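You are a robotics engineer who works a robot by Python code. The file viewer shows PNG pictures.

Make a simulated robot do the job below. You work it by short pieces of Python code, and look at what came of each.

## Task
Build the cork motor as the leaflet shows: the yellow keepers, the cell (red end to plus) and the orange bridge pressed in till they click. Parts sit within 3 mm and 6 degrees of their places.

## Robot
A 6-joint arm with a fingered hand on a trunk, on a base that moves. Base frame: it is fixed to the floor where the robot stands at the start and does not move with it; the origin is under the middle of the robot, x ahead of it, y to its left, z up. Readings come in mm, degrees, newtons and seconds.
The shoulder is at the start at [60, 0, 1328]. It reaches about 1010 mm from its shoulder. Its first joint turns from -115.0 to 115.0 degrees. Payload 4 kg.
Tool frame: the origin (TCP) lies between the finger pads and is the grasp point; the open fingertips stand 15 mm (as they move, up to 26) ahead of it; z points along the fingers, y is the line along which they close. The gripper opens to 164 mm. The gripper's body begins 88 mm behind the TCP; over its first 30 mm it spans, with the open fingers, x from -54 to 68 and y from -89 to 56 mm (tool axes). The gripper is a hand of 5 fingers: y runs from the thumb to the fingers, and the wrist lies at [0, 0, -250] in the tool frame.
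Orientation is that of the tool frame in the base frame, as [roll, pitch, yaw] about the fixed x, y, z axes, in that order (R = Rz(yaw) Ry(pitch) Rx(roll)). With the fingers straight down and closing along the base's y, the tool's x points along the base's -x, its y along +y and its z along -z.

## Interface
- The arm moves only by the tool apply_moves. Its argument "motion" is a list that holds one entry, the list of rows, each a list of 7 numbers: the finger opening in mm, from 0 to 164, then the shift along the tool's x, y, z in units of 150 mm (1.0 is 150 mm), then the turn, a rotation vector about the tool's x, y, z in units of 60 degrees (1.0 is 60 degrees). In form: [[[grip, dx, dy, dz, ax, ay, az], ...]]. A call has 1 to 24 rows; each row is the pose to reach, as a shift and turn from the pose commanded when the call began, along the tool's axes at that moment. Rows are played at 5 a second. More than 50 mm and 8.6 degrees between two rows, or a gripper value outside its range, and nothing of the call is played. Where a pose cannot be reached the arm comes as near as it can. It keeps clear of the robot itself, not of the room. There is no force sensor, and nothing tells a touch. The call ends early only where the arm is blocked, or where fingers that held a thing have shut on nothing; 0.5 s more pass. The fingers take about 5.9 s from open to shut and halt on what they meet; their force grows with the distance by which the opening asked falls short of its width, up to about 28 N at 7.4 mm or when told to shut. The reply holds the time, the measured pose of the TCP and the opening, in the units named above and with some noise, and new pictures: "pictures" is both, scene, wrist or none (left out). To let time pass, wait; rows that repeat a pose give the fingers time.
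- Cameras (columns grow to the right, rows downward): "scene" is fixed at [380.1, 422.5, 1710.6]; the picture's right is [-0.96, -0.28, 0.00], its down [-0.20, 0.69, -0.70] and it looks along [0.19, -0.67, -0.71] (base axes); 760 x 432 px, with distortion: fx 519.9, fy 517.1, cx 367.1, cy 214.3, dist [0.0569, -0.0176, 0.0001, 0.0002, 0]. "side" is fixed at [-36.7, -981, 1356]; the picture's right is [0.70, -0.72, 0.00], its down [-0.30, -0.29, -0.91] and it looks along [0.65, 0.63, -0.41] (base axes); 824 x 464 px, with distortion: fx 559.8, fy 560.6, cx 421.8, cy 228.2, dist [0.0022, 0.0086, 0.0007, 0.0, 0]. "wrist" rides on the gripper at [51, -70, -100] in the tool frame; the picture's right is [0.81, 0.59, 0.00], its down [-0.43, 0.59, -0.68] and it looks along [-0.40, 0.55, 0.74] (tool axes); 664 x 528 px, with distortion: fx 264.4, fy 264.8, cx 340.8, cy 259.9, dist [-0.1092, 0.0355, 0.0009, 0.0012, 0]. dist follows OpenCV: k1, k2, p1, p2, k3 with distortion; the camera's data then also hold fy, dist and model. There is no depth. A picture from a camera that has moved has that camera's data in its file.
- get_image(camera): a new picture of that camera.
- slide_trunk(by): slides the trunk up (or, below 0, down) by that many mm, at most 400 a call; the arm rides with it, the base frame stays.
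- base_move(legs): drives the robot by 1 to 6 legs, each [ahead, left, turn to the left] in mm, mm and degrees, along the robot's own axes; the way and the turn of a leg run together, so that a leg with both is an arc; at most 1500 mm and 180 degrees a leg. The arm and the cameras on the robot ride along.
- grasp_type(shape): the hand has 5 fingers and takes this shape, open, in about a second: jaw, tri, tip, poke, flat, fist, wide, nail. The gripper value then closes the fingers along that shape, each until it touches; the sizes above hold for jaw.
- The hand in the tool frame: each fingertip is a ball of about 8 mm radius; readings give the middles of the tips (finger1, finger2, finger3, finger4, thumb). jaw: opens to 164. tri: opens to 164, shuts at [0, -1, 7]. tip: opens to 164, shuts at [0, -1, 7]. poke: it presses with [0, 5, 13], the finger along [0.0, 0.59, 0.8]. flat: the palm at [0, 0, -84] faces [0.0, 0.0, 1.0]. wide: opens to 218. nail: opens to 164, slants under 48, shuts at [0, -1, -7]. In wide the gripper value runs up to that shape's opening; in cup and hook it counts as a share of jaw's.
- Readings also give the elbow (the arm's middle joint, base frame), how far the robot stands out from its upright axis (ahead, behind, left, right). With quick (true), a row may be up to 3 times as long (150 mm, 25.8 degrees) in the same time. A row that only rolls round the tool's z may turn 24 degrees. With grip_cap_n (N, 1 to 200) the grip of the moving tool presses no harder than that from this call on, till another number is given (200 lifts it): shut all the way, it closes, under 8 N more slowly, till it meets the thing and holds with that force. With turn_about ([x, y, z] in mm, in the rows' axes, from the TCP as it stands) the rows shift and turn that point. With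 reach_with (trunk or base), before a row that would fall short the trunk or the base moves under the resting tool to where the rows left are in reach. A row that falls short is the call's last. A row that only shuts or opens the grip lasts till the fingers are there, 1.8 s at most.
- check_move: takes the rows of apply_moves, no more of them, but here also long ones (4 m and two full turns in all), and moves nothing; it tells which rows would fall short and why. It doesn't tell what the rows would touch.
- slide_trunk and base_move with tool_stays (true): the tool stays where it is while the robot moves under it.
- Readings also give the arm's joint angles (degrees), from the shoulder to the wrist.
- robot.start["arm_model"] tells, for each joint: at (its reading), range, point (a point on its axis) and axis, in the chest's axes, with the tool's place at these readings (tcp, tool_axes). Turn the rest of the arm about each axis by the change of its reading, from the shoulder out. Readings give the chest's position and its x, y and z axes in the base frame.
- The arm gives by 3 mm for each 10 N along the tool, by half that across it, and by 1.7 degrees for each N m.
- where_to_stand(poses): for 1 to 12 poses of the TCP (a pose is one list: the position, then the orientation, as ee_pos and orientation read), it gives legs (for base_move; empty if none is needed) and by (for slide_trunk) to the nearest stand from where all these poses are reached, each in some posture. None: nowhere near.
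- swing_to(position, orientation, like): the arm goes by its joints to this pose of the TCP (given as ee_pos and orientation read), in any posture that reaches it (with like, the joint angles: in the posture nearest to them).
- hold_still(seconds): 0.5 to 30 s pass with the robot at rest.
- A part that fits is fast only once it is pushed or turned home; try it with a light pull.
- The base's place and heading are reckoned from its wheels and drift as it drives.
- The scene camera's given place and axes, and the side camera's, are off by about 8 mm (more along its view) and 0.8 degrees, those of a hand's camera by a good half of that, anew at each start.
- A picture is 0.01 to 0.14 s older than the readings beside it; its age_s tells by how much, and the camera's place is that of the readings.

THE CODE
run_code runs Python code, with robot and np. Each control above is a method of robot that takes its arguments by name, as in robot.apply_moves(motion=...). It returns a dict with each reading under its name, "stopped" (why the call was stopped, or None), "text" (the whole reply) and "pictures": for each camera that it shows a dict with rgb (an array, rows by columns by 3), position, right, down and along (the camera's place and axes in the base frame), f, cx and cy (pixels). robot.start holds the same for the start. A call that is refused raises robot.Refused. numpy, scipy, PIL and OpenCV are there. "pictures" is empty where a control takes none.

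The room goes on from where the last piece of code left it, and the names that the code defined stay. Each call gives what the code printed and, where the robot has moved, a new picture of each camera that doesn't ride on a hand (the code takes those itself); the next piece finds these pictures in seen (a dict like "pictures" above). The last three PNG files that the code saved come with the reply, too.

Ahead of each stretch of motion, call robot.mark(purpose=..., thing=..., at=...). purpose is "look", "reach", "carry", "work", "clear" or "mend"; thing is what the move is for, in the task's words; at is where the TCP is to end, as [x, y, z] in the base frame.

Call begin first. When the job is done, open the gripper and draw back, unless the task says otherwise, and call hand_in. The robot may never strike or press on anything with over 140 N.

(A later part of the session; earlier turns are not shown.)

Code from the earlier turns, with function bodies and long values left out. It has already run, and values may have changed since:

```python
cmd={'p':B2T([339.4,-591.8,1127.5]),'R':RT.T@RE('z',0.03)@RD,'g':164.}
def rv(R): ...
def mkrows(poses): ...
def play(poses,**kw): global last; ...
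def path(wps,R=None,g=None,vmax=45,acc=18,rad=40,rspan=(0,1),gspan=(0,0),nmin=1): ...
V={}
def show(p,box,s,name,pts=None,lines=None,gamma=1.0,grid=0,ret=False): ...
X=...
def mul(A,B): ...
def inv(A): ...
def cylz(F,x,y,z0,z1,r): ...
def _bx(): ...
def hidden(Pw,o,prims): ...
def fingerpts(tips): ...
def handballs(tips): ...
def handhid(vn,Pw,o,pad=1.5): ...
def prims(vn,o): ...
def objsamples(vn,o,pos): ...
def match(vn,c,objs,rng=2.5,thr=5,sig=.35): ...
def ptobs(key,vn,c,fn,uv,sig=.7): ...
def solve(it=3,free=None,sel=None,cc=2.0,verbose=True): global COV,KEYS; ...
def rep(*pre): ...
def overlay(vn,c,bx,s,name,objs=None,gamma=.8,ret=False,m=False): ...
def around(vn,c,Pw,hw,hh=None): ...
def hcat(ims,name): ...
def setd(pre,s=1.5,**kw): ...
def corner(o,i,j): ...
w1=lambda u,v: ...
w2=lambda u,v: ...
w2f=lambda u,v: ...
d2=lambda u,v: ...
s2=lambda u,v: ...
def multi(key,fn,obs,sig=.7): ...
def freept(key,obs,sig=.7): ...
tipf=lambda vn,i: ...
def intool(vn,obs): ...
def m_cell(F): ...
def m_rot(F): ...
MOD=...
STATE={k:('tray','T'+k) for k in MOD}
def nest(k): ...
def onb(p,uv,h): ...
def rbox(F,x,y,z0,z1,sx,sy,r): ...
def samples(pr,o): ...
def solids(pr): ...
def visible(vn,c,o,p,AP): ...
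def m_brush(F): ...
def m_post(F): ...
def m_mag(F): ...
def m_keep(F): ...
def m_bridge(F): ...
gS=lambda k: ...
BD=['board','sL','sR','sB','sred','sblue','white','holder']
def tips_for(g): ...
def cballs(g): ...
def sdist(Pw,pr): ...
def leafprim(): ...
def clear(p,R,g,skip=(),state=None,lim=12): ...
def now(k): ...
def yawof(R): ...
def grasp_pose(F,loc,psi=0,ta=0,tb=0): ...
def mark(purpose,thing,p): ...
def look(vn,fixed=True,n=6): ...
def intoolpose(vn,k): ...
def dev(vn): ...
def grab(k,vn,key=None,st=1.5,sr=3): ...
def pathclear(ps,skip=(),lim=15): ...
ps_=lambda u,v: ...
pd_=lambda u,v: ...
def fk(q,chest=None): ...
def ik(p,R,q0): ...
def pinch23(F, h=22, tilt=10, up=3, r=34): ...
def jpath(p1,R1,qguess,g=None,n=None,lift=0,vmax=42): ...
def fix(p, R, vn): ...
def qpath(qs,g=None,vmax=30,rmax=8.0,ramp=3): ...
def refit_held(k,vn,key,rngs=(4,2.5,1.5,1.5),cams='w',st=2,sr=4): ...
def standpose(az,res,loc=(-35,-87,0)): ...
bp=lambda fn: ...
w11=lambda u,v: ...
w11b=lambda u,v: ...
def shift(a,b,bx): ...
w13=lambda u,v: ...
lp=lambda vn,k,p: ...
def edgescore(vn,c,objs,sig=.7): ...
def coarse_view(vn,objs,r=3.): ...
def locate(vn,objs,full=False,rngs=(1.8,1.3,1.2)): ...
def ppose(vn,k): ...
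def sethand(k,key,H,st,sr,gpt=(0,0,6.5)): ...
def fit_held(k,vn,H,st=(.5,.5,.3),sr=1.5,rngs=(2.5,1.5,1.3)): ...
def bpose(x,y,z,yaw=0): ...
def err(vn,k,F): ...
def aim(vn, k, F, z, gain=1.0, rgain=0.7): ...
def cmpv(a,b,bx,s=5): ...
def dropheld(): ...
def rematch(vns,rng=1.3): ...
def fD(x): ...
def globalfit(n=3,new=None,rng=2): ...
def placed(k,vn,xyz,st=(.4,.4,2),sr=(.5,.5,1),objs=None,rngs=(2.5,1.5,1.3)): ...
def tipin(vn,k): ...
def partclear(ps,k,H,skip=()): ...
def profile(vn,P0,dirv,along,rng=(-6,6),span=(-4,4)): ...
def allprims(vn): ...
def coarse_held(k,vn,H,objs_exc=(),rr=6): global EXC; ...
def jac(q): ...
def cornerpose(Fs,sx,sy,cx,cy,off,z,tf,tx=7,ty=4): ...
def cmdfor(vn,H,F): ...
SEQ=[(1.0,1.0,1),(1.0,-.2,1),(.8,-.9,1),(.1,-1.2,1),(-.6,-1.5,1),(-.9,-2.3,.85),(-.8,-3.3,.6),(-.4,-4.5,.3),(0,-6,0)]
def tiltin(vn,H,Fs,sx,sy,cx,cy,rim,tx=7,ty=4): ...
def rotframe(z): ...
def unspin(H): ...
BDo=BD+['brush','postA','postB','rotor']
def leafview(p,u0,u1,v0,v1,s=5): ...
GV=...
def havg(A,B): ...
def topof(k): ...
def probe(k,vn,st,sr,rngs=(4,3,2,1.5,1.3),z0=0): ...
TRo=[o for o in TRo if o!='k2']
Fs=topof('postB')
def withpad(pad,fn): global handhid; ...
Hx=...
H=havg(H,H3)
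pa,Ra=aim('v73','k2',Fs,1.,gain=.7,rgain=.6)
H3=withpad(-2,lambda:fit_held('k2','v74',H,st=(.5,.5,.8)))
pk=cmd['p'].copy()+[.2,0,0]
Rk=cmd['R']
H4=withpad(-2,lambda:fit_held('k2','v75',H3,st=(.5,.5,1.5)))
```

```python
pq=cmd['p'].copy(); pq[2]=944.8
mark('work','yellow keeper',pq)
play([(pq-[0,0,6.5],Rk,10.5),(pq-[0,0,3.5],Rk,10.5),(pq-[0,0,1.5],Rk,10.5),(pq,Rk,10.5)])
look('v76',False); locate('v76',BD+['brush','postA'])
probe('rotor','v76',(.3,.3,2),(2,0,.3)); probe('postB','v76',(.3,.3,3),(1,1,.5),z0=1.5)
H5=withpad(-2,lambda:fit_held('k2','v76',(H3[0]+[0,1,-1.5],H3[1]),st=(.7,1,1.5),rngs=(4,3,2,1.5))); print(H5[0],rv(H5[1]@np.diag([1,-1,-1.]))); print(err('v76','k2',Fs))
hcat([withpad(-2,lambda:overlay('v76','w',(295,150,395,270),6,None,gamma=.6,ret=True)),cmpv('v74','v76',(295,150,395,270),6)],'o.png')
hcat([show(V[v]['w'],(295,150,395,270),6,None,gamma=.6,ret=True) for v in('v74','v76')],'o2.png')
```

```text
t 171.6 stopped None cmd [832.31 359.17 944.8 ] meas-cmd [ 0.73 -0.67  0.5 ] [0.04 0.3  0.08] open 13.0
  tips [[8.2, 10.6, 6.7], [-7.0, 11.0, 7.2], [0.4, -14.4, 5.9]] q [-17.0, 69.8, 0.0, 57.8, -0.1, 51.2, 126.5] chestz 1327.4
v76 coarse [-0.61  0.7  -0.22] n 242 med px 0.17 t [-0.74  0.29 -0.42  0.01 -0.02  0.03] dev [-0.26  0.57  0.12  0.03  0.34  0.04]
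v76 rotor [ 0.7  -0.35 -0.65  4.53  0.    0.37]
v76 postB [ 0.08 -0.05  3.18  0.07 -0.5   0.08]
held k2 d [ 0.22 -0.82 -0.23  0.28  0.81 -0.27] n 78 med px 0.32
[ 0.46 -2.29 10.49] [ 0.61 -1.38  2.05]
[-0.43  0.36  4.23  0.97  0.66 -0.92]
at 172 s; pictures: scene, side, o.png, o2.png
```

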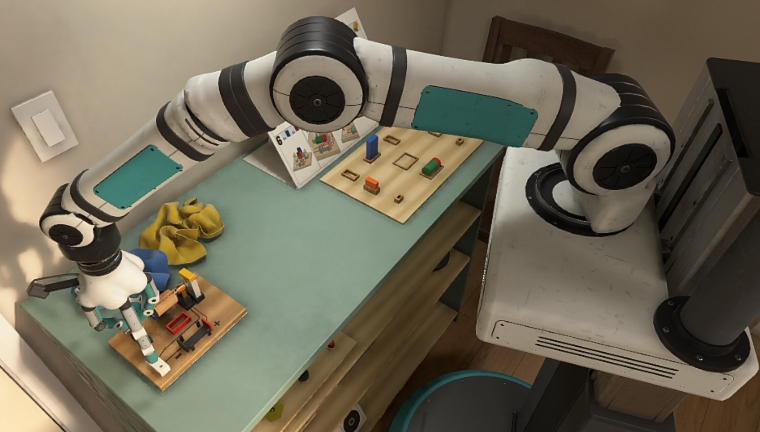

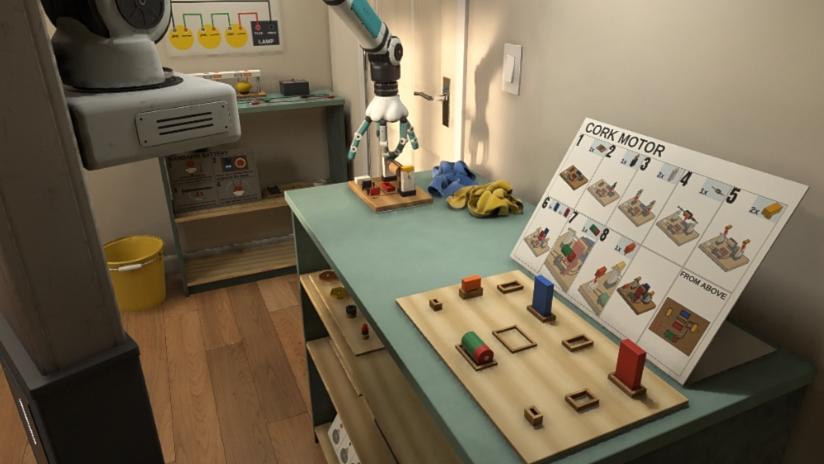

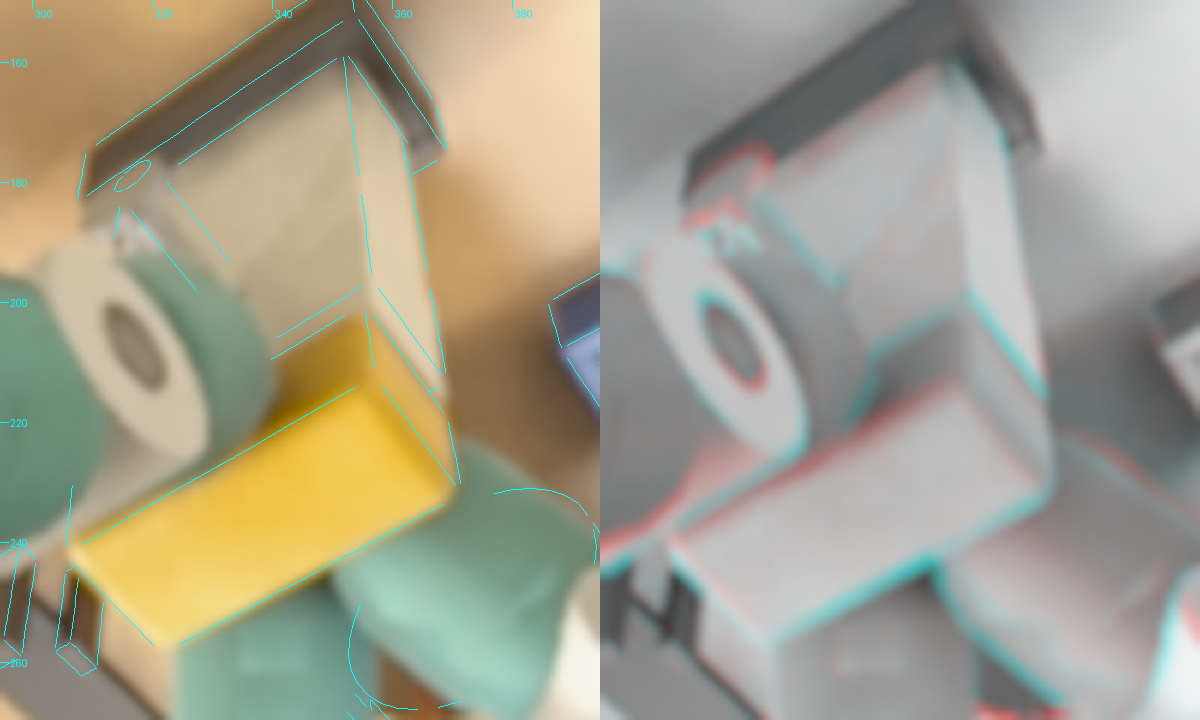

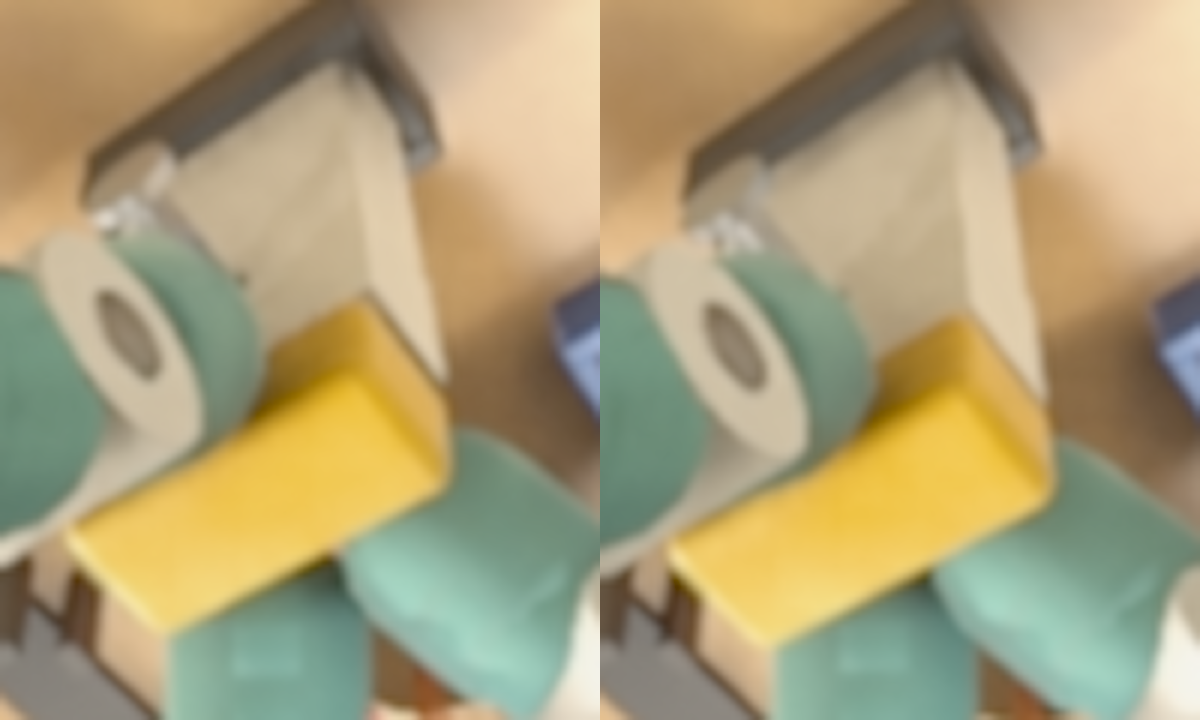

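```python
pd=cmd['p'].copy()+[0.3,0,-4.8]
mark('work','yellow keeper',pd)
play([(pd+[0,0,2.2],Rk,10.5),(pd,Rk,10.5)])
mark('clear','yellow keeper',pd)
play([(pd,Rk,28)],grip_cap_n=3)
placed('k2','v77',(X['BpostB.x'],X['BpostB.y'],62.6),objs=BD+['brush','postA'])
probe('rotor','v77',(.3,.3,2),(2,0,.3)); probe('postB','v77',(.3,.3,3),(1,1,.5))
hcat([overlay('v77','w',(295,150,395,270),6,None,gamma=.6,ret=True),show(V['v77']['w'],(295,150,395,270),6,None,gamma=.6,ret=True)],'o.png')
show(V['v77']['w'],(200,100,560,420),3,'o2.png',gamma=.6)
```

```text
t 172.5 stopped None cmd [832.61 359.17 940.  ] meas-cmd [1.17 0.24 1.6 ] [0.14 0.3  0.08] open 13.1
  tips [[7.9, 11.5, 6.7], [-7.0, 10.9, 5.4], [0.4, -14.4, 5.9]] q [-16.9, 70.3, 0.0, 57.3, -0.1, 51.1, 126.4] chestz 1327.5
t 174.0 stopped None cmd [832.61 359.17 940.  ] meas-cmd [2.11 0.27 1.4 ] [0.04 0.3  0.08] open 28.5
  tips [[12.5, 18.1, 6.7], [-12.8, 18.2, 7.0], [0.2, -21.8, 6.5]] q [-16.9, 70.4, 0.0, 57.3, -0.1, 51.1, 126.4] chestz 1327.4
v77 coarse [-0.62  0.16  0.19] n 281 med px 0.19 t [-0.84 -0.35 -0.5   0.    0.   -0.05] dev [ 0.34  0.41  0.36  0.01  0.38 -0.01]
Bk2 x=26.04(0.14) y=60.96(0.19) z=62.82(0.29) rx=-0.83(0.34) ry=-1.26(0.38) rz=1.03(0.32)
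v77 rotor [ 0.45 -0.14  0.26 -0.93  0.    0.18]
v77 postB [ 0.1  -0.    0.75 -0.14  0.86 -0.1 ]
at 174 s; pictures: scene, side, o.png, o2.png
```

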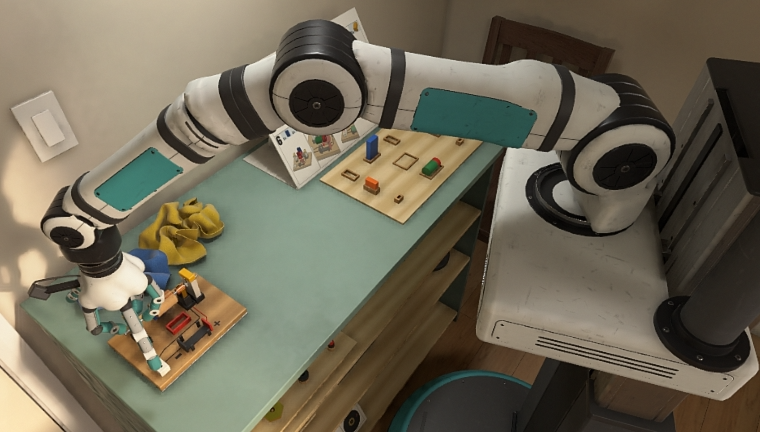

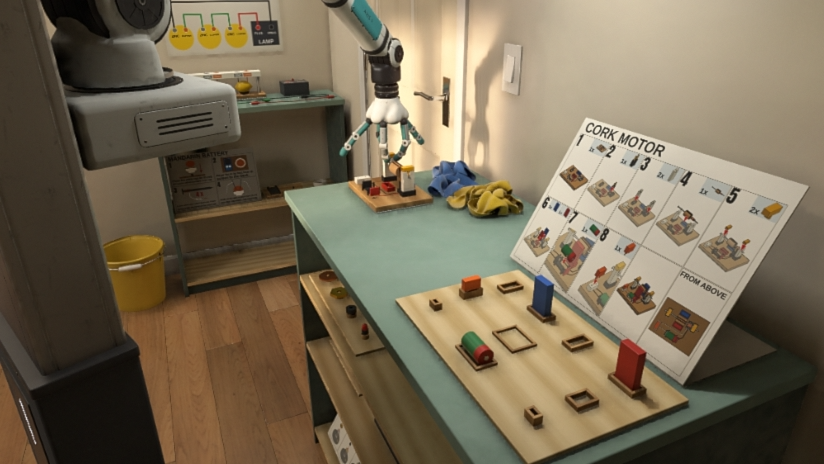

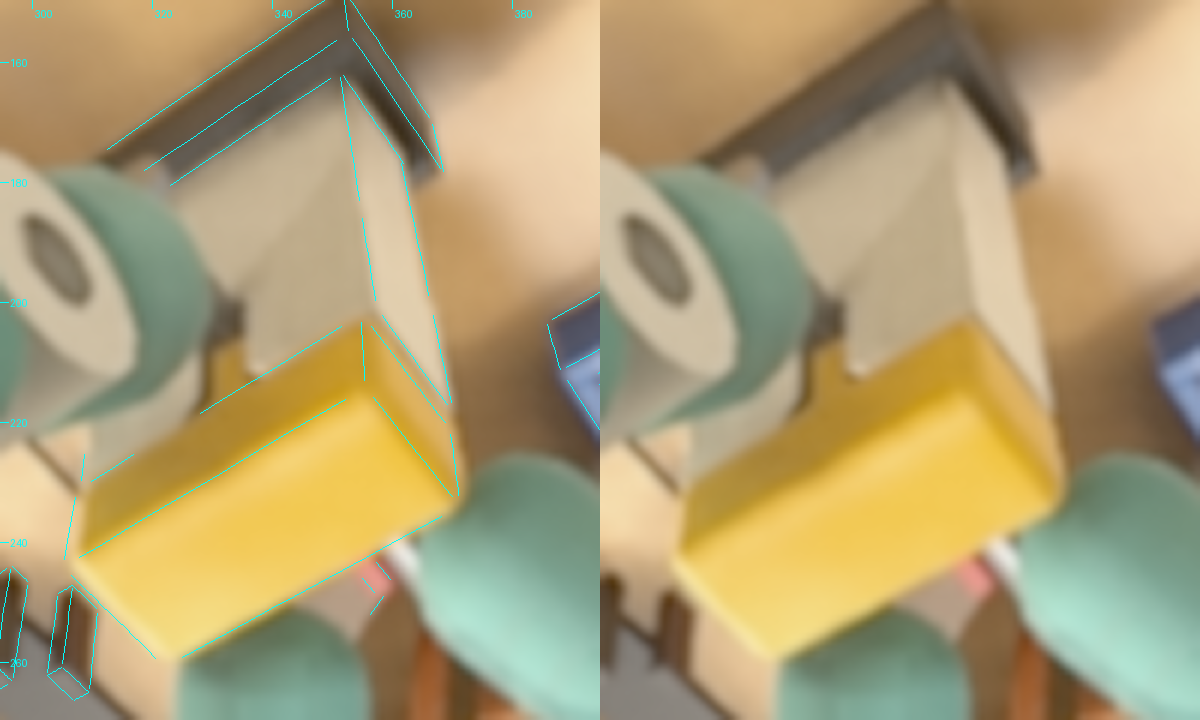

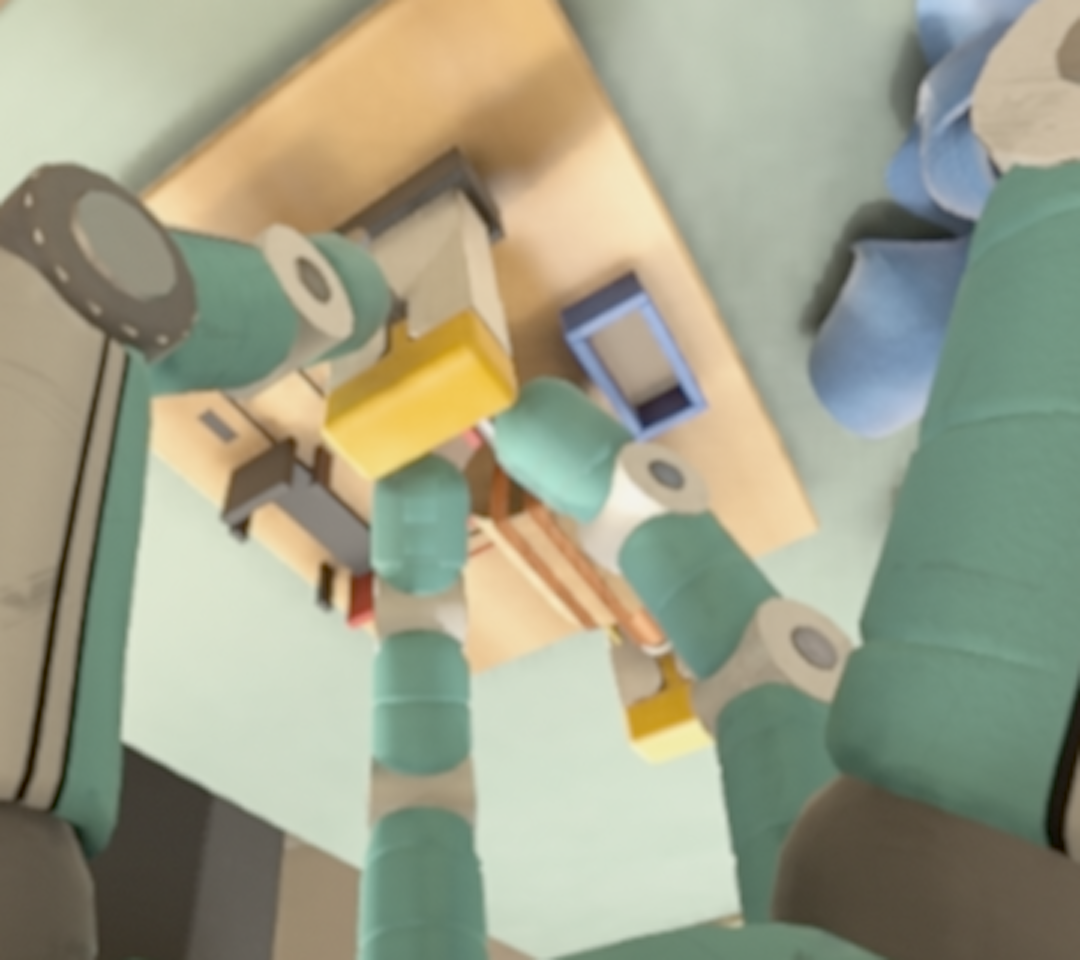

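```python
BDo=BD+['brush','postA','postB','rotor','k1','k2']
print({k:round(X[k],2) for k in X if k.startswith(('dS.','dM.','dR.','dC.','dW.'))})
print(sorted({k.split('.')[0] for k in X if k.startswith('d')}))
print(MOD['blue']((np.zeros(3),np.eye(3))), now('blue')[0], now('red')[0], rv(now('blue')[1]), rv(now('red')[1]))
print(tips_for(33), tips_for(50))
for k,psi,sx,xk in(('blue',-162,1,'xb'),('red',18,-1,'xr')):
  for tb in (0,-5,-10):
    gp,gR=grasp_pose(now(k),[sx*7.8,0,56],psi,0,tb)
    print(k,tb,gp,'tray',clear(gp,gR,50,lim=15),clear(gp,gR,34,lim=15))
    Fm=bpose(gS(xk),gS('ym'),0); qp,qR=grasp_pose(Fm,[sx*7.8,0,56],psi,0,tb)
    print('    board',qp,clear(qp,qR,48,lim=15),clear(qp,qR,34,lim=15))
```

```text
{'dS.ax': np.float64(25.72), 'dS.yL': np.float64(61.08), 'dS.yR': np.float64(-59.32), 'dS.yB': np.float64(-38.29), 'dS.xr': np.float64(-1.55), 'dS.xb': np.float64(52.73), 'dS.ym': np.float64(0.9), 'dS.w': np.float64(2.96), 'dS.px': np.float64(30.84), 'dS.py': np.float64(12.81), 'dS.ph': np.float64(13.43), 'dS.bx': np.float64(24.85), 'dS.by': np.float64(14.89), 'dS.bh': np.float64(9.37), 'dS.mx': np.float64(14.89), 'dS.my': np.float64(34.88), 'dS.mh': np.float64(11.35), 'dW.x': np.float64(-42.48), 'dW.y': np.float64(76.27), 'dW.sx': np.float64(37.92), 'dW.sy': np.float64(19.12), 'dW.h': np.float64(13.93), 'dC.x': np.float64(-48.62), 'dC.y': np.float64(0.93), 'dC.gap': np.float64(51.9), 'dC.t': np.float64(3.56), 'dC.sx': np.float64(23.1), 'dC.h': np.float64(20.56)}
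['dC', 'dK', 'dS', 'dW', 'dboard', 'dbr', 'dbridge', 'dcell', 'dkeep', 'dmag', 'dnest', 'dpost', 'drot', 'dtray']
[('box', array([ 0.  ,  0.  , 31.86]), array([[1., 0., 0.],
       [0., 1., 0.],
       [0., 0., 1.]]), array([ 7.13, 16.92, 31.86]), np.float64(2.4319828938251558))] [ 813.3  -322.86  858.15] [ 811.08 -513.08  858.34] [-0.06 -0.09 -0.54] [-0.06 -0.09 -1.1 ]
[[ 112.6   -36.6   -11.  ]
 [  14.4    19.82    7.  ]
 [ -14.4    19.82    7.  ]
 [-112.6   -36.6   -11.  ]
 [   0.    -24.5     7.  ]] [[ 112.6  -36.6  -11. ]
 [  19.4   26.7    7. ]
 [ -19.4   26.7    7. ]
 [-112.6  -36.6  -11. ]
 [   0.   -33.     7. ]]
blue 0 [ 821.01 -322.87  921.16] tray [('blue', 6.0, (4, 2)), ('leaf', 4.3, (0, 2))] [('blue', -1.6, (4, 2)), ('leaf', 4.3, (0, 2))]
    board [867.72 301.32 931.23] [('brush', 7.4, (2, 2)), ('postA', 4.5, (2, 'k2')), ('postB', 4.4, (4, 'k2')), ('k1', -1.0, (2, 1)), ('k2', -0.0, (4, 1)), ('rotor', 5.4, (4, 2))] [('brush', 10.3, (2, 2)), ('postA', 9.6, (2, 'k2')), ('postB', 9.6, (4, 'k2')), ('k1', 4.2, (2, 1)), ('k2', 5.0, (4, 1)), ('rotor', 4.9, (4, 2))]
blue -5 [ 820.4  -322.87  921.14] tray [('blue', 6.0, (2, 2)), ('leaf', 10.0, (0, 2))] [('blue', -1.6, (2, 2)), ('leaf', 10.0, (0, 2))]
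    board [867.11 301.32 931.2 ] [('brush', 6.8, (2, 2)), ('postA', 3.4, (2, 'k2')), ('postB', 3.2, (4, 'k2')), ('k1', -2.2, (2, 1)), ('k2', -1.7, (4, 1)), ('rotor', 5.3, (4, 2))] [('brush', 8.9, (2, 'k2')), ('postA', 8.7, (2, 'k2')), ('postB', 8.7, (4, 'k2')), ('k1', 2.9, (2, 1)), ('k2', 3.6, (4, 1)), ('rotor', 4.7, (4, 2))]
blue -10 [ 819.8  -322.86  921.06] tray [('blue', 6.0, (2, 2))] [('blue', -1.6, (2, 2))]
    board [866.5  301.32 931.12] [('brush', 5.9, (2, 2)), ('postA', 2.3, (2, 'k2')), ('postB', 2.2, (4, 'k2')), ('k1', -3.4, (2, 1)), ('k2', -2.8, (4, 1)), ('rotor', 5.2, (4, 2))] [('brush', 7.1, (2, 'k2')), ('postA', 8.0, (2, 'k2')), ('postB', 8.0, (4, 'k2')), ('k1', 1.8, (2, 1)), ('k2', 2.4, (4, 1)), ('rotor', 4.6, (4, 2))]
red 0 [ 803.2  -512.87  921.33] tray [('red', 6.0, (4, 2)), ('leaf', -2.4, (3, 2))] [('red', -1.6, (4, 2)), ('leaf', -2.4, (3, 2))]
    board [797.85 301.6  930.96] [('brush', 8.2, (4, 2)), ('postA', 4.6, (4, 'k2')), ('postB', 4.4, (2, 'k2')), ('k1', 0.3, (4, 'k2')), ('k2', -0.1, (2, 'k2')), ('rotor', 5.4, (2, 2))] [('brush', 10.8, (4, 2)), ('postA', 9.7, (4, 'k2')), ('postB', 9.6, (2, 'k2')), ('k1', 5.3, (4, 1)), ('k2', 5.0, (2, 1)), ('rotor', 4.9, (2, 2))]
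red -5 [ 802.59 -512.86  921.3 ] tray [('red', 6.0, (2, 2)), ('leaf', 4.4, (3, 2))] [('red', -1.6, (2, 2)), ('leaf', 4.4, (3, 2))]
    board [797.24 301.6  930.93] [('brush', 8.7, (4, 2)), ('postA', 6.0, (4, 'k2')), ('postB', 5.7, (2, 'k2')), ('k1', 0.8, (4, 'k2')), ('k2', 0.4, (2, 'k2')), ('rotor', 5.7, (2, 2))] [('brush', 11.7, (4, 2)), ('postA', 10.7, (4, 'k2')), ('postB', 10.6, (2, 'k2')), ('k1', 6.8, (4, 1)), ('k2', 6.5, (2, 1)), ('rotor', 5.1, (2, 2))]
red -10 [ 801.98 -512.85  921.23] tray [('red', 6.0, (2, 2)), ('leaf', 11.9, (3, 2))] [('red', -1.6, (2, 2)), ('leaf', 11.9, (3, 2))]
    board [796.63 301.6  930.85] [('brush', 9.4, (4, 2)), ('postA', 7.4, (4, 'k2')), ('postB', 7.1, (2, 'k2')), ('k1', 1.6, (4, 'k2')), ('k2', 1.2, (2, 'k2')), ('rotor', 6.0, (2, 2))] [('brush', 12.5, (4, 2)), ('postA', 11.9, (4, 'k2')), ('postB', 11.6, (2, 'k2')), ('k1', 7.9, (4, 'k2')), ('k2', 7.6, (2, 'k2')), ('rotor', 5.4, (2, 2))]
at 174 s; pictures: none, as the robot has not moved
```

```python
gp,gR=grasp_pose(now('blue'),[7.9,0,57.3],-162,0,-3)
ps=path([cmd['p']+[0,0,45],gp+[0,0,65],gp+[0,0,3]],gR,50,vmax=48,acc=10,rad=[(25,50),(90,45)],rspan=(.1,.75),gspan=(.06,.3))
print(len(ps),pathclear(ps)); print(robot.check_move(motion=[mkrows(ps)])['text'][:100])
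print([q[0] for q in ps[:5]],[q[0] for q in ps[-6:]])
```

```text
21 {'postB': (7.5, (4, 2), 0), 'k2': (4.3, (4, 2), 0), 'rotor': (12.0, (2, 2), 0), 'blue': (6.0, (4, 2), 20), 'leaf': (9.7, (0, 2), 20)}
every row is in reach
fingertips at the last pose, as now bent (base frame): [[770.0, -555.0, 939.0]
[array([832.61, 359.17, 945.74]), array([832.61, 359.1 , 961.03]), array([832.36, 344.85, 979.59]), array([831.78, 311.12, 985.14]), array([831.01, 267.16, 985.33])] [array([ 822.23, -237.45,  987.06]), array([ 821.47, -281.1 ,  982.65]), array([ 820.94, -311.92,  968.26]), array([ 820.75, -322.57,  946.47]), array([ 820.74, -322.87,  931.19]), array([ 820.74, -322.87,  925.45])]
at 174 s; pictures: scene, side
```

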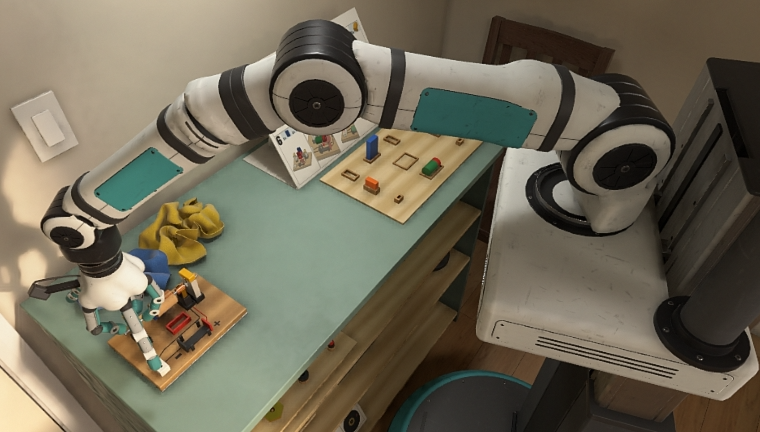

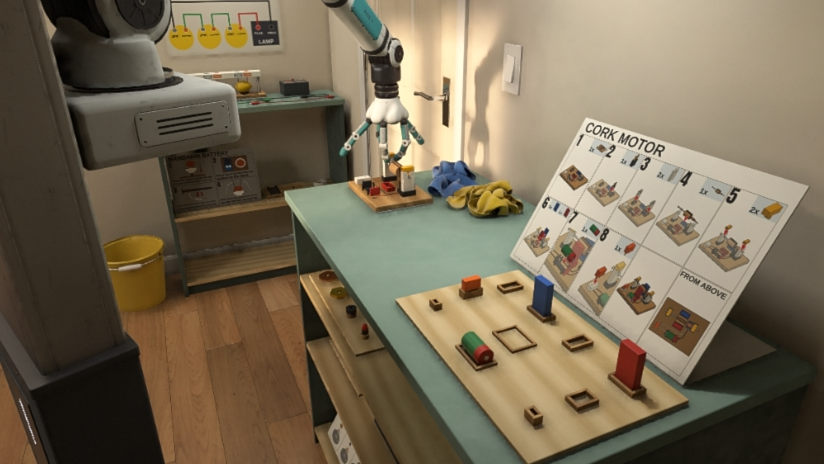

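```python
mark('reach','blue magnet',gp)
play(ps)
look('v78'); locate('v78',TRo)
def tipsin(vn,k,g=None):
    F=inv(intoolpose(vn,k)); T=np.array(V[vn]['tips'] if g is None else tips_for(g)); return (F[0]+T@F[1].T)[[1,2,4]]
print(tipsin('v78','blue'),tipsin('v78','blue',35))
overlay('v78','w',(220,100,500,340),4,'o.png',gamma=.6)
```

```text
t 179.3 stopped None cmd [ 820.74 -322.87  925.45] meas-cmd [-0.71 -0.04 -0.45] [ 0.04 -0.04  0.01] open 49.9
  tips [[18.6, 25.9, 6.4], [-19.1, 27.0, 7.5], [-0.2, -33.1, 5.6]] q [46.6, 58.1, 0.0, 86.1, 2.5, 33.0, 44.1] chestz 1328.1
v78 coarse [ 0.08  0.21 -0.2 ] n 667 med px 0.42 t [ 0.02  0.15 -0.5  -0.04  0.04  0.03] dev [-0.96  0.42 -0.56 -0.07  0.02  0.03]
[[ 32.58 -18.47  61.65]
 [ -2.82 -31.19  58.76]
 [ -3.55  31.81  60.61]] [[ 27.55 -14.58  60.79]
 [ -0.91 -23.86  59.35]
 [ -0.94  24.64  59.34]]
at 179 s; pictures: scene, side, o.png
```

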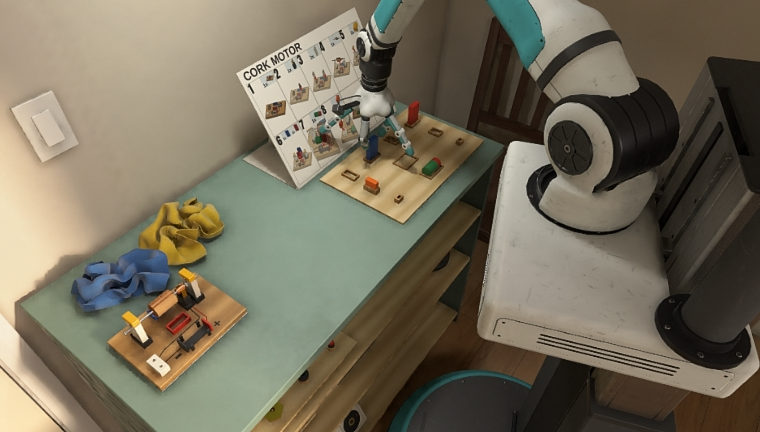

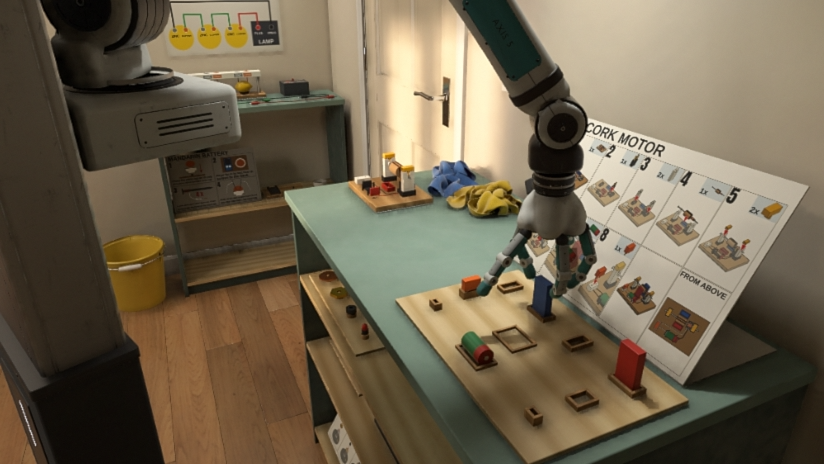

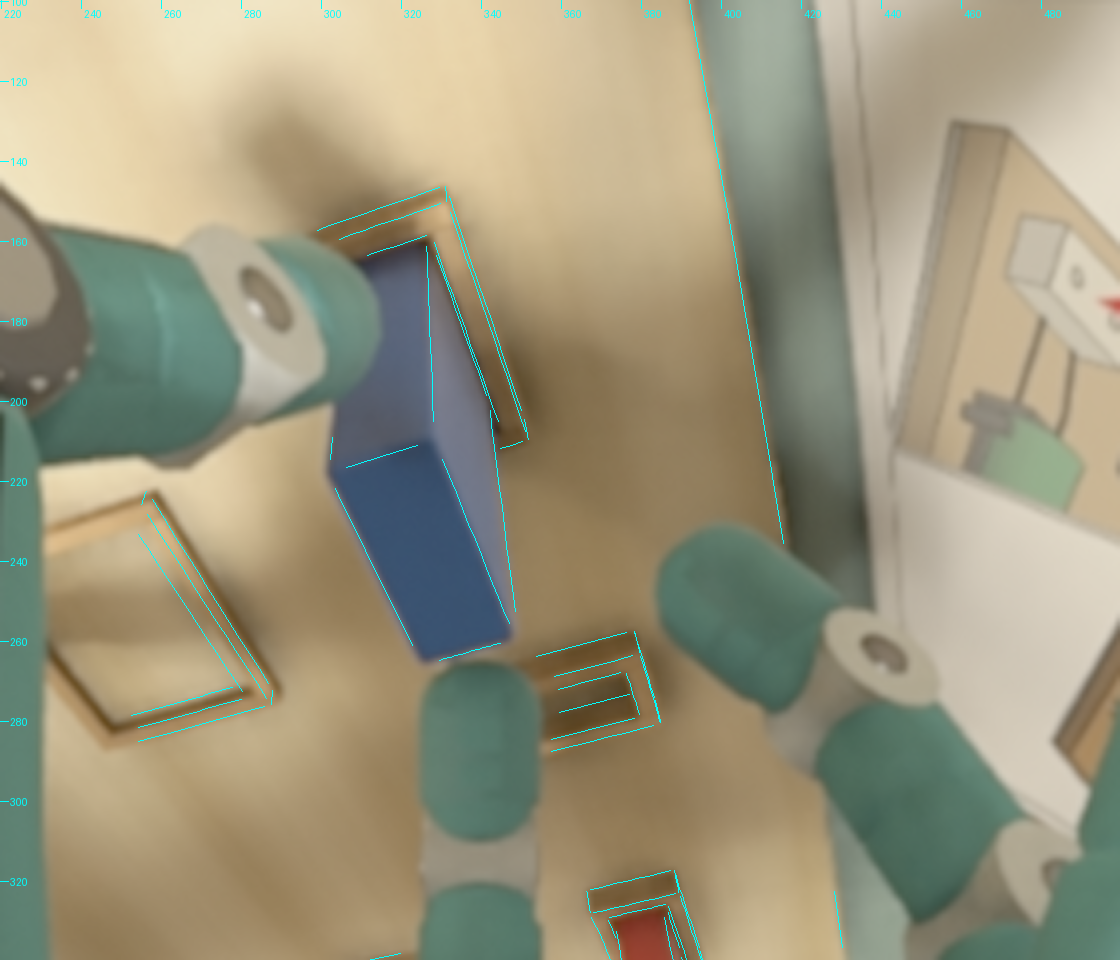

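```python
import time; t0=time.time()
GV.append('v78'); globalfit(3,'v78',2.5); print(time.time()-t0)
rep('dmag','Tblue','Tred','he','t_v78','board','dS')
print(dev('v78'),tipsin('v78','blue',35))
overlay('v78','w',(260,130,400,290),6,'o.png',gamma=.6,m=True)
```

```text
30.49110722541809
dmag sx=14.12(0.06) sy=33.74(0.07) h=63.59(0.08) r=2.09(0.12)
Tblue x=70.48(0.06) y=49.95(0.07) rz=-0.05(0.09)
Tred x=70.12(0.08) y=-140.44(0.10) rz=-0.68(0.18)
he x=-4.95(0.12) y=5.22(0.11) z=0.63(0.19) rx=-0.51(0.02) ry=0.36(0.02) rz=-0.28(0.02)
t_v78 x=0.01(0.13) y=0.00(0.13) z=-0.62(0.13) rx=-0.04(0.03) ry=0.05(0.04) rz=0.04(0.03)
board x=807.46(0.12) y=300.82(0.11) z=867.98(0.18) rx=0.10(0.02) ry=-0.20(0.02) rz=-0.25(0.02)
dS ax=25.71(0.02) yL=60.97(0.04) yR=-59.33(0.04) yB=-38.31(0.03) xr=-1.57(0.02) xb=52.66(0.03) ym=0.83(0.03) w=2.98(0.01) px=30.79(0.02) py=12.78(0.01) ph=13.37(0.02) bx=24.80(0.02) by=14.87(0.02) bh=9.34(0.03) mx=14.85(0.01) my=34.83(0.02) mh=11.41(0.02)
[-0.97  0.27 -0.68 -0.08  0.03  0.04] [[ 27.6  -14.75  60.79]
 [ -0.85 -24.09  59.35]
 [ -0.97  24.42  59.33]]
at 179 s; pictures: o.png
```

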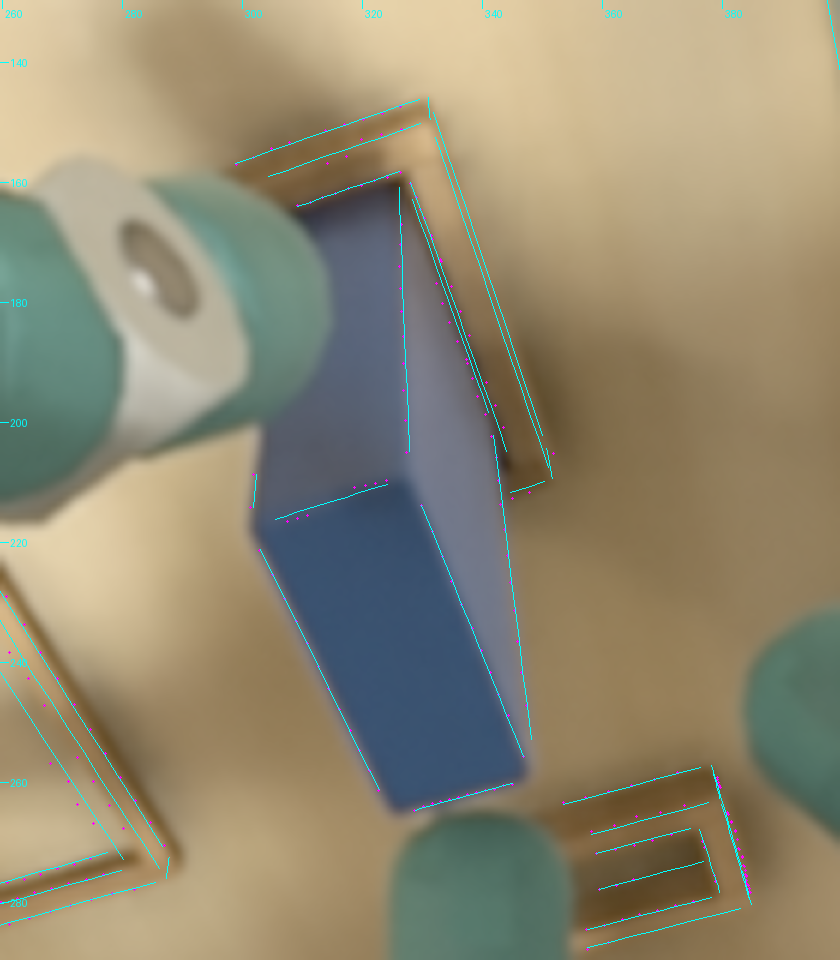

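```python
R=cmd['R']; p1=cmd['p']+np.array([0.9,-.1,-2.0])
mark('reach','blue magnet',p1)
play([(p1,R,44),(p1,R,31.5),(p1,R,31.5)],grip_cap_n=4)
TRo=[o for o in TRo if o!='blue']
look('v79',False); locate('v79',TRo)
print(tipsin('v79','blue'))
Hn=intoolpose('v79','blue'); print(Hn[0],rv(Hn[1]@np.diag([1,-1,-1.])))
Hf=withpad(-1,lambda:fit_held('blue','v79',Hn,st=(.7,.7,.3))); print(Hf[0],rv(Hf[1]@np.diag([1,-1,-1.]))); print(tipsin('v79','blue'))
withpad(-1,lambda:overlay('v79','w',(260,130,400,290),6,'o.png',gamma=.6,m=True))
```

```text
t 181.0 stopped None cmd [ 821.64 -322.97  923.45] meas-cmd [-1.41 -0.18 -0.75] [ 0.04 -0.04  0.01] open 35.4
  tips [[12.5, 17.6, 5.3], [-13.9, 19.9, 6.1], [0.0, -23.2, 6.0]] q [46.5, 58.4, 0.0, 85.8, 2.5, 33.1, 44.2] chestz 1328.1
v79 coarse [0.28 0.99 0.69] n 562 med px 0.27 t [ 0.13  1.13  0.08 -0.07  0.05  0.06] dev [-0.79 -0.07 -0.16 -0.11  0.05  0.02]
[[ 25.29 -13.09  60.84]
 [  0.98 -23.48  58.82]
 [  0.78  21.8   58.87]]
[-10.33  -3.69  64.78] [ 0.5  -2.85 18.12]
held blue d [ 0.29  0.64 -0.16 -0.86 -1.22 -0.25] n 72 med px 0.17
[-11.29  -2.14  64.44] [-0.55 -3.93 17.9 ]
[[ 24.75 -12.67  60.66]
 [  0.45 -22.94  58.04]
 [  0.39  22.34  59.05]]
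at 181 s; pictures: scene, side, o.png
```

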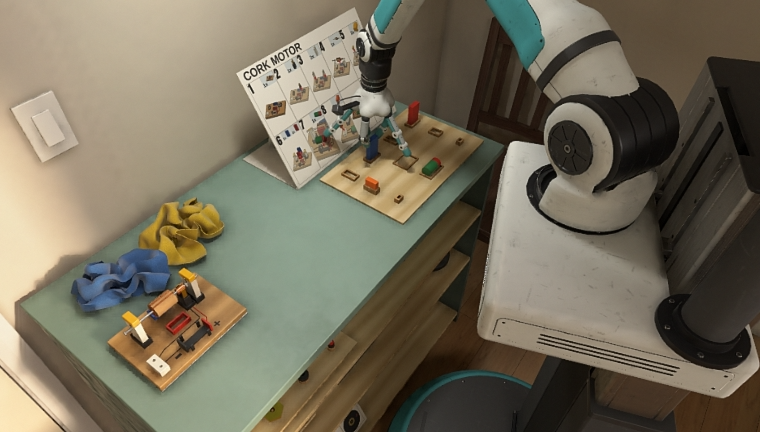

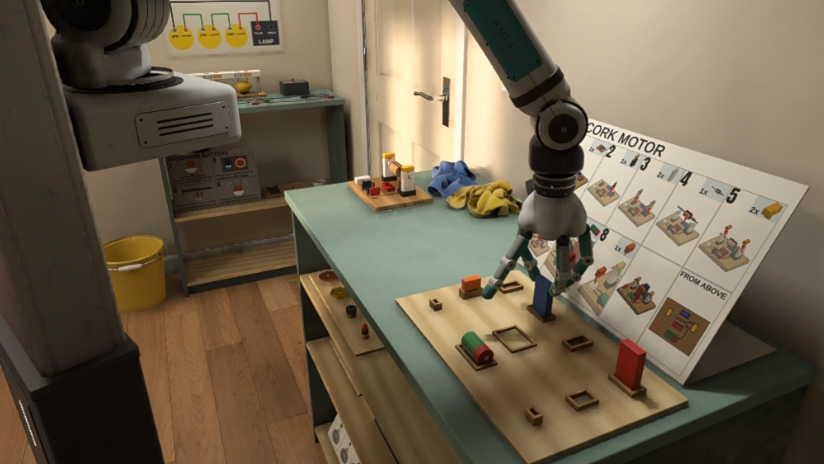

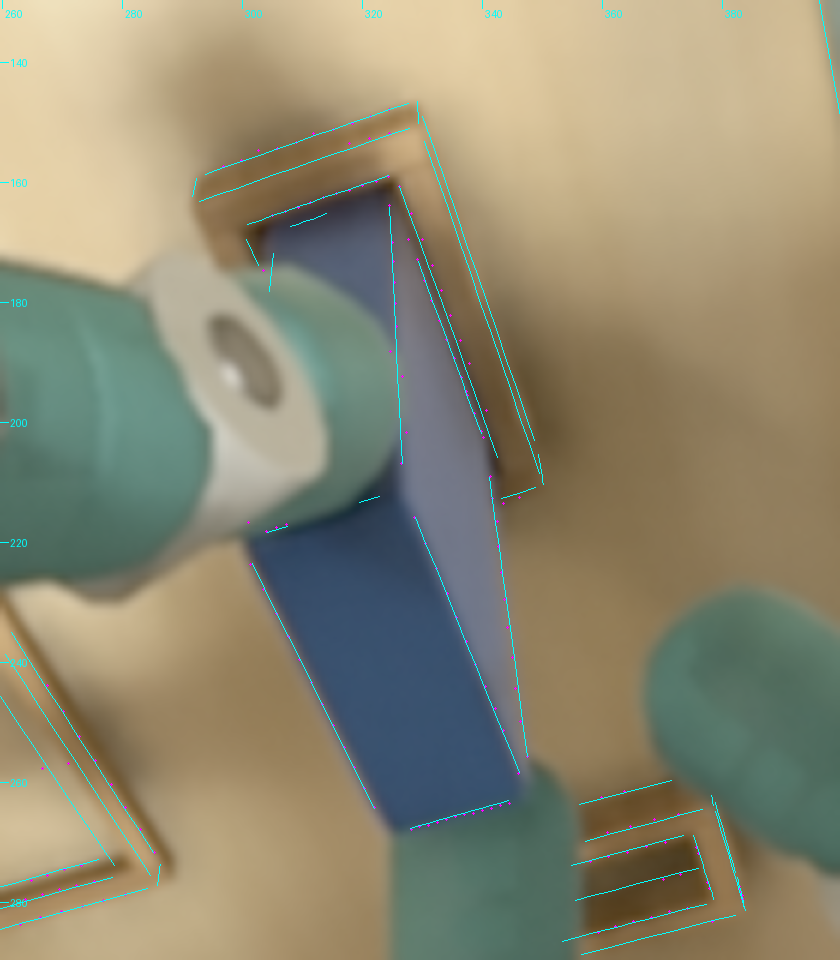

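```python
H=Hf; p0=cmd['p'].copy(); R0=cmd['R']; g=cmd['g']
Fs=bpose(gS('xb'),gS('ym'),0)
mark('carry','blue magnet',mul(Fs,inv(H))[0])
play([(p0+[0,0,z],R0,g) for z in (2,6,12,19,24)])
look('v80',False); locate('v80',TRo)
H1=withpad(-1,lambda:fit_held('blue','v80',H,st=(.7,.7,.7),sr=3,rngs=(4,3,2,1.5))); print(H1[0],rv(H1[1]@np.diag([1,-1,-1.]))); print(tipsin('v80','blue'),rv(ppose('v80','blue')[1]))
hcat([withpad(-1,lambda:overlay('v80','w',(270,130,380,290),5,None,gamma=.6,m=True,ret=True)),cmpv('v79','v80',(270,130,380,290),5)],'o.png')
```

```text
t 182.6 stopped None cmd [ 821.64 -322.97  947.45] meas-cmd [ 0.67 -0.91 -0.15] [ 0.04 -0.04  0.01] open 35.1
  tips [[12.5, 17.6, 5.3], [-13.9, 19.9, 6.1], [0.0, -23.2, 6.0]] q [46.4, 55.5, 0.0, 87.0, 2.4, 34.7, 44.4] chestz 1328.1
v80 coarse [0.4  0.48 1.11] n 550 med px 0.29 t [ 0.3   0.42  0.36 -0.02  0.04  0.02] dev [ 0.46  0.58 -0.04 -0.05  0.02  0.03]
held blue d [ 0.52 -0.62 -0.81  1.54  1.12  0.57] n 93 med px 0.21
[-9.6  -4.42 63.75] [ 1.18 -3.06 18.42]
[[ 24.63 -13.22  60.08]
 [  0.38 -23.76  58.05]
 [ -0.04  21.52  57.59]] [ 0.64  0.21 -0.92]
at 183 s; pictures: scene, side, o.png
```

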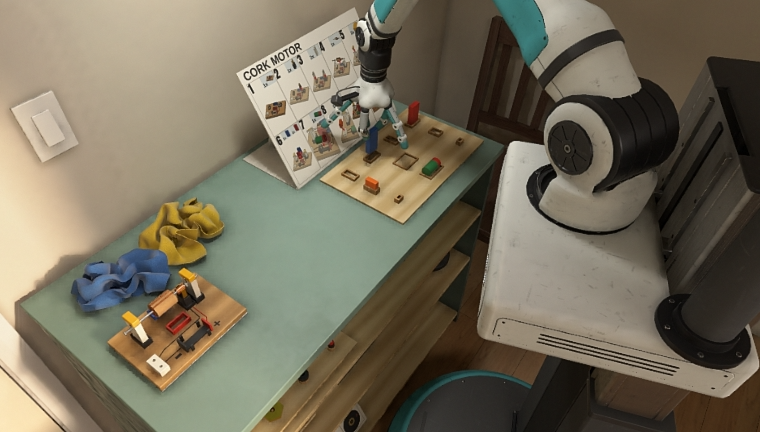

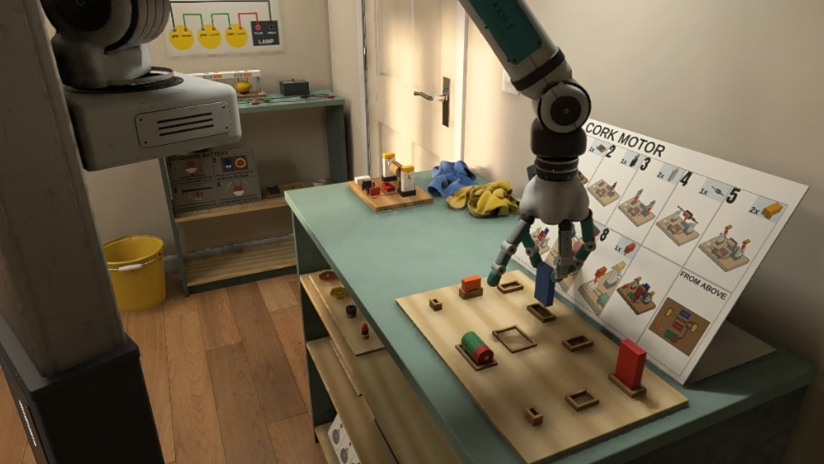

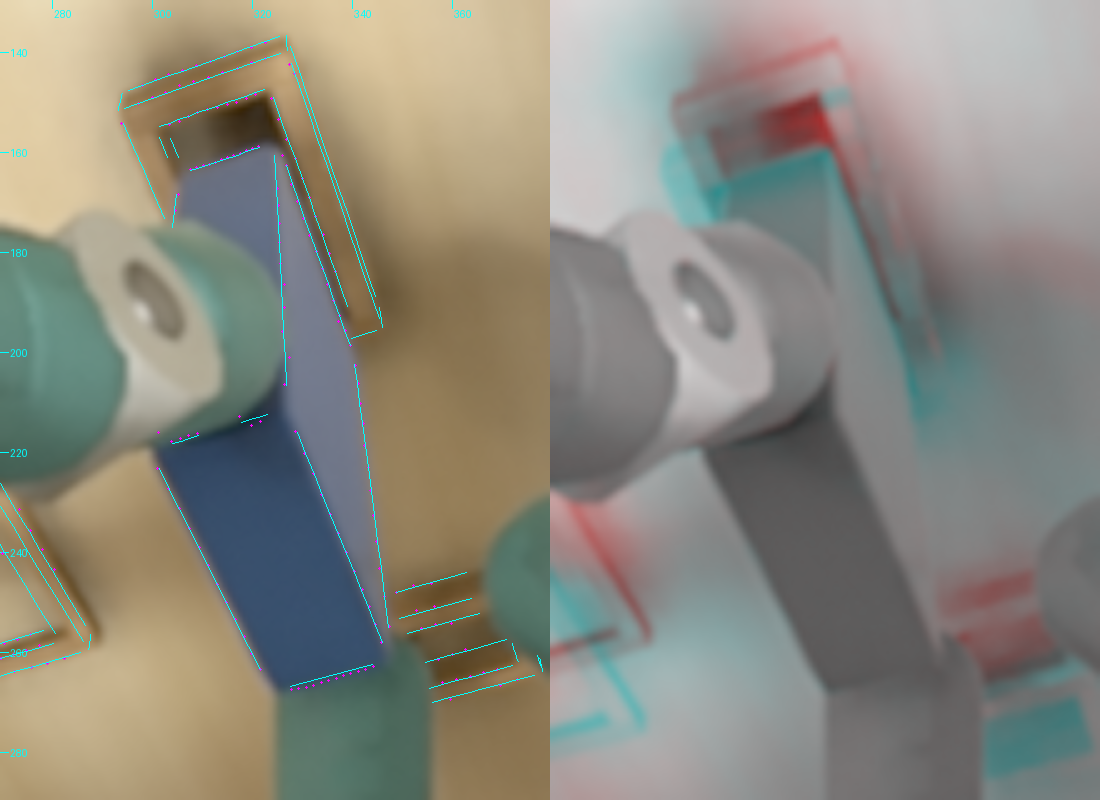

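```python
H1=withpad(-1,lambda:fit_held('blue','v80',Hn,st=(.6,.6,.2),sr=1,rngs=(2.5,1.5,1.3))); print(H1[0],rv(H1[1]@np.diag([1,-1,-1.]))); print(tipsin('v80','blue'))
H=H1; print(SEQ)
tp,tR=mul(bpose(gS('xb')+.5,gS('ym'),18),inv(H)); print(tp,rv(tR@R0.T))
ps=path([cmd['p']+[0,0,35],tp+[20,-90,32],tp+[3,0,22],tp],tR,g,vmax=42,acc=7,rad=[(25,60),(80,40),(40,15)],rspan=(.1,.75))
print(len(ps),pathclear(ps,skip=('blue',)),partclear(ps,'blue',H)); print(robot.check_move(motion=[mkrows(ps)])['text'][:30])
print([q[0] for q in ps])
```

```text
held blue d [ 0.43  0.5  -0.23  0.98  0.07  0.27] n 89 med px 0.18
[-9.81 -4.24 64.49] [ 1.49 -2.94 18.36]
[[ 24.78 -12.65  60.86]
 [  0.53 -23.17  58.92]
 [  0.15  22.1   58.21]]
[(1.0, 1.0, 1), (1.0, -0.2, 1), (0.8, -0.9, 1), (0.1, -1.2, 1), (-0.6, -1.5, 1), (-0.9, -2.3, 0.85), (-0.8, -3.3, 0.6), (-0.4, -4.5, 0.3), (0, -6, 0)]
[867.44 301.44 951.18] [-0.92 -0.32  0.63]
22 {'k1': (14.6, (2, 'k2'), 21), 'k2': (13.3, (4, 'k2'), 21)} {'postA': (15.2, 18), 'k1': (14.7, 18), 'rotor': (5.3, 21), 'brush': (15.2, 19), 'sblue': (6.6, 21), 'sB': (15.7, 21), 'board': (18.0, 21)}
every row is in reach
fingerti
[array([ 821.64, -322.97,  951.56]), array([ 821.74, -322.22,  962.45]), array([ 823.18, -310.53,  975.04]), array([ 826.08, -286.96,  981.25]), array([ 829.92, -255.74,  982.54]), array([ 834.61, -217.66,  982.6 ]), array([ 839.63, -176.87,  982.65]), array([ 844.65, -136.07,  982.71]), array([849.68, -95.28, 982.76]), array([854.7 , -54.48, 982.82]), array([859.72, -13.69, 982.87]), array([864.74,  27.1 , 982.93]), array([869.77,  67.9 , 982.98]), array([874.79, 108.69, 983.04]), array([879.64, 149.51, 983.03]), array([882.79, 190.48, 982.4 ]), array([882.63, 228.78, 980.7 ]), array([878.3 , 259.82, 977.8 ]), array([873.59, 283.62, 973.56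]), array([869.85, 298.71, 965.37]), array([867.99, 301.44, 955.25]), array([867.44, 301.44, 951.18])]
at 183 s; pictures: scene, side
```

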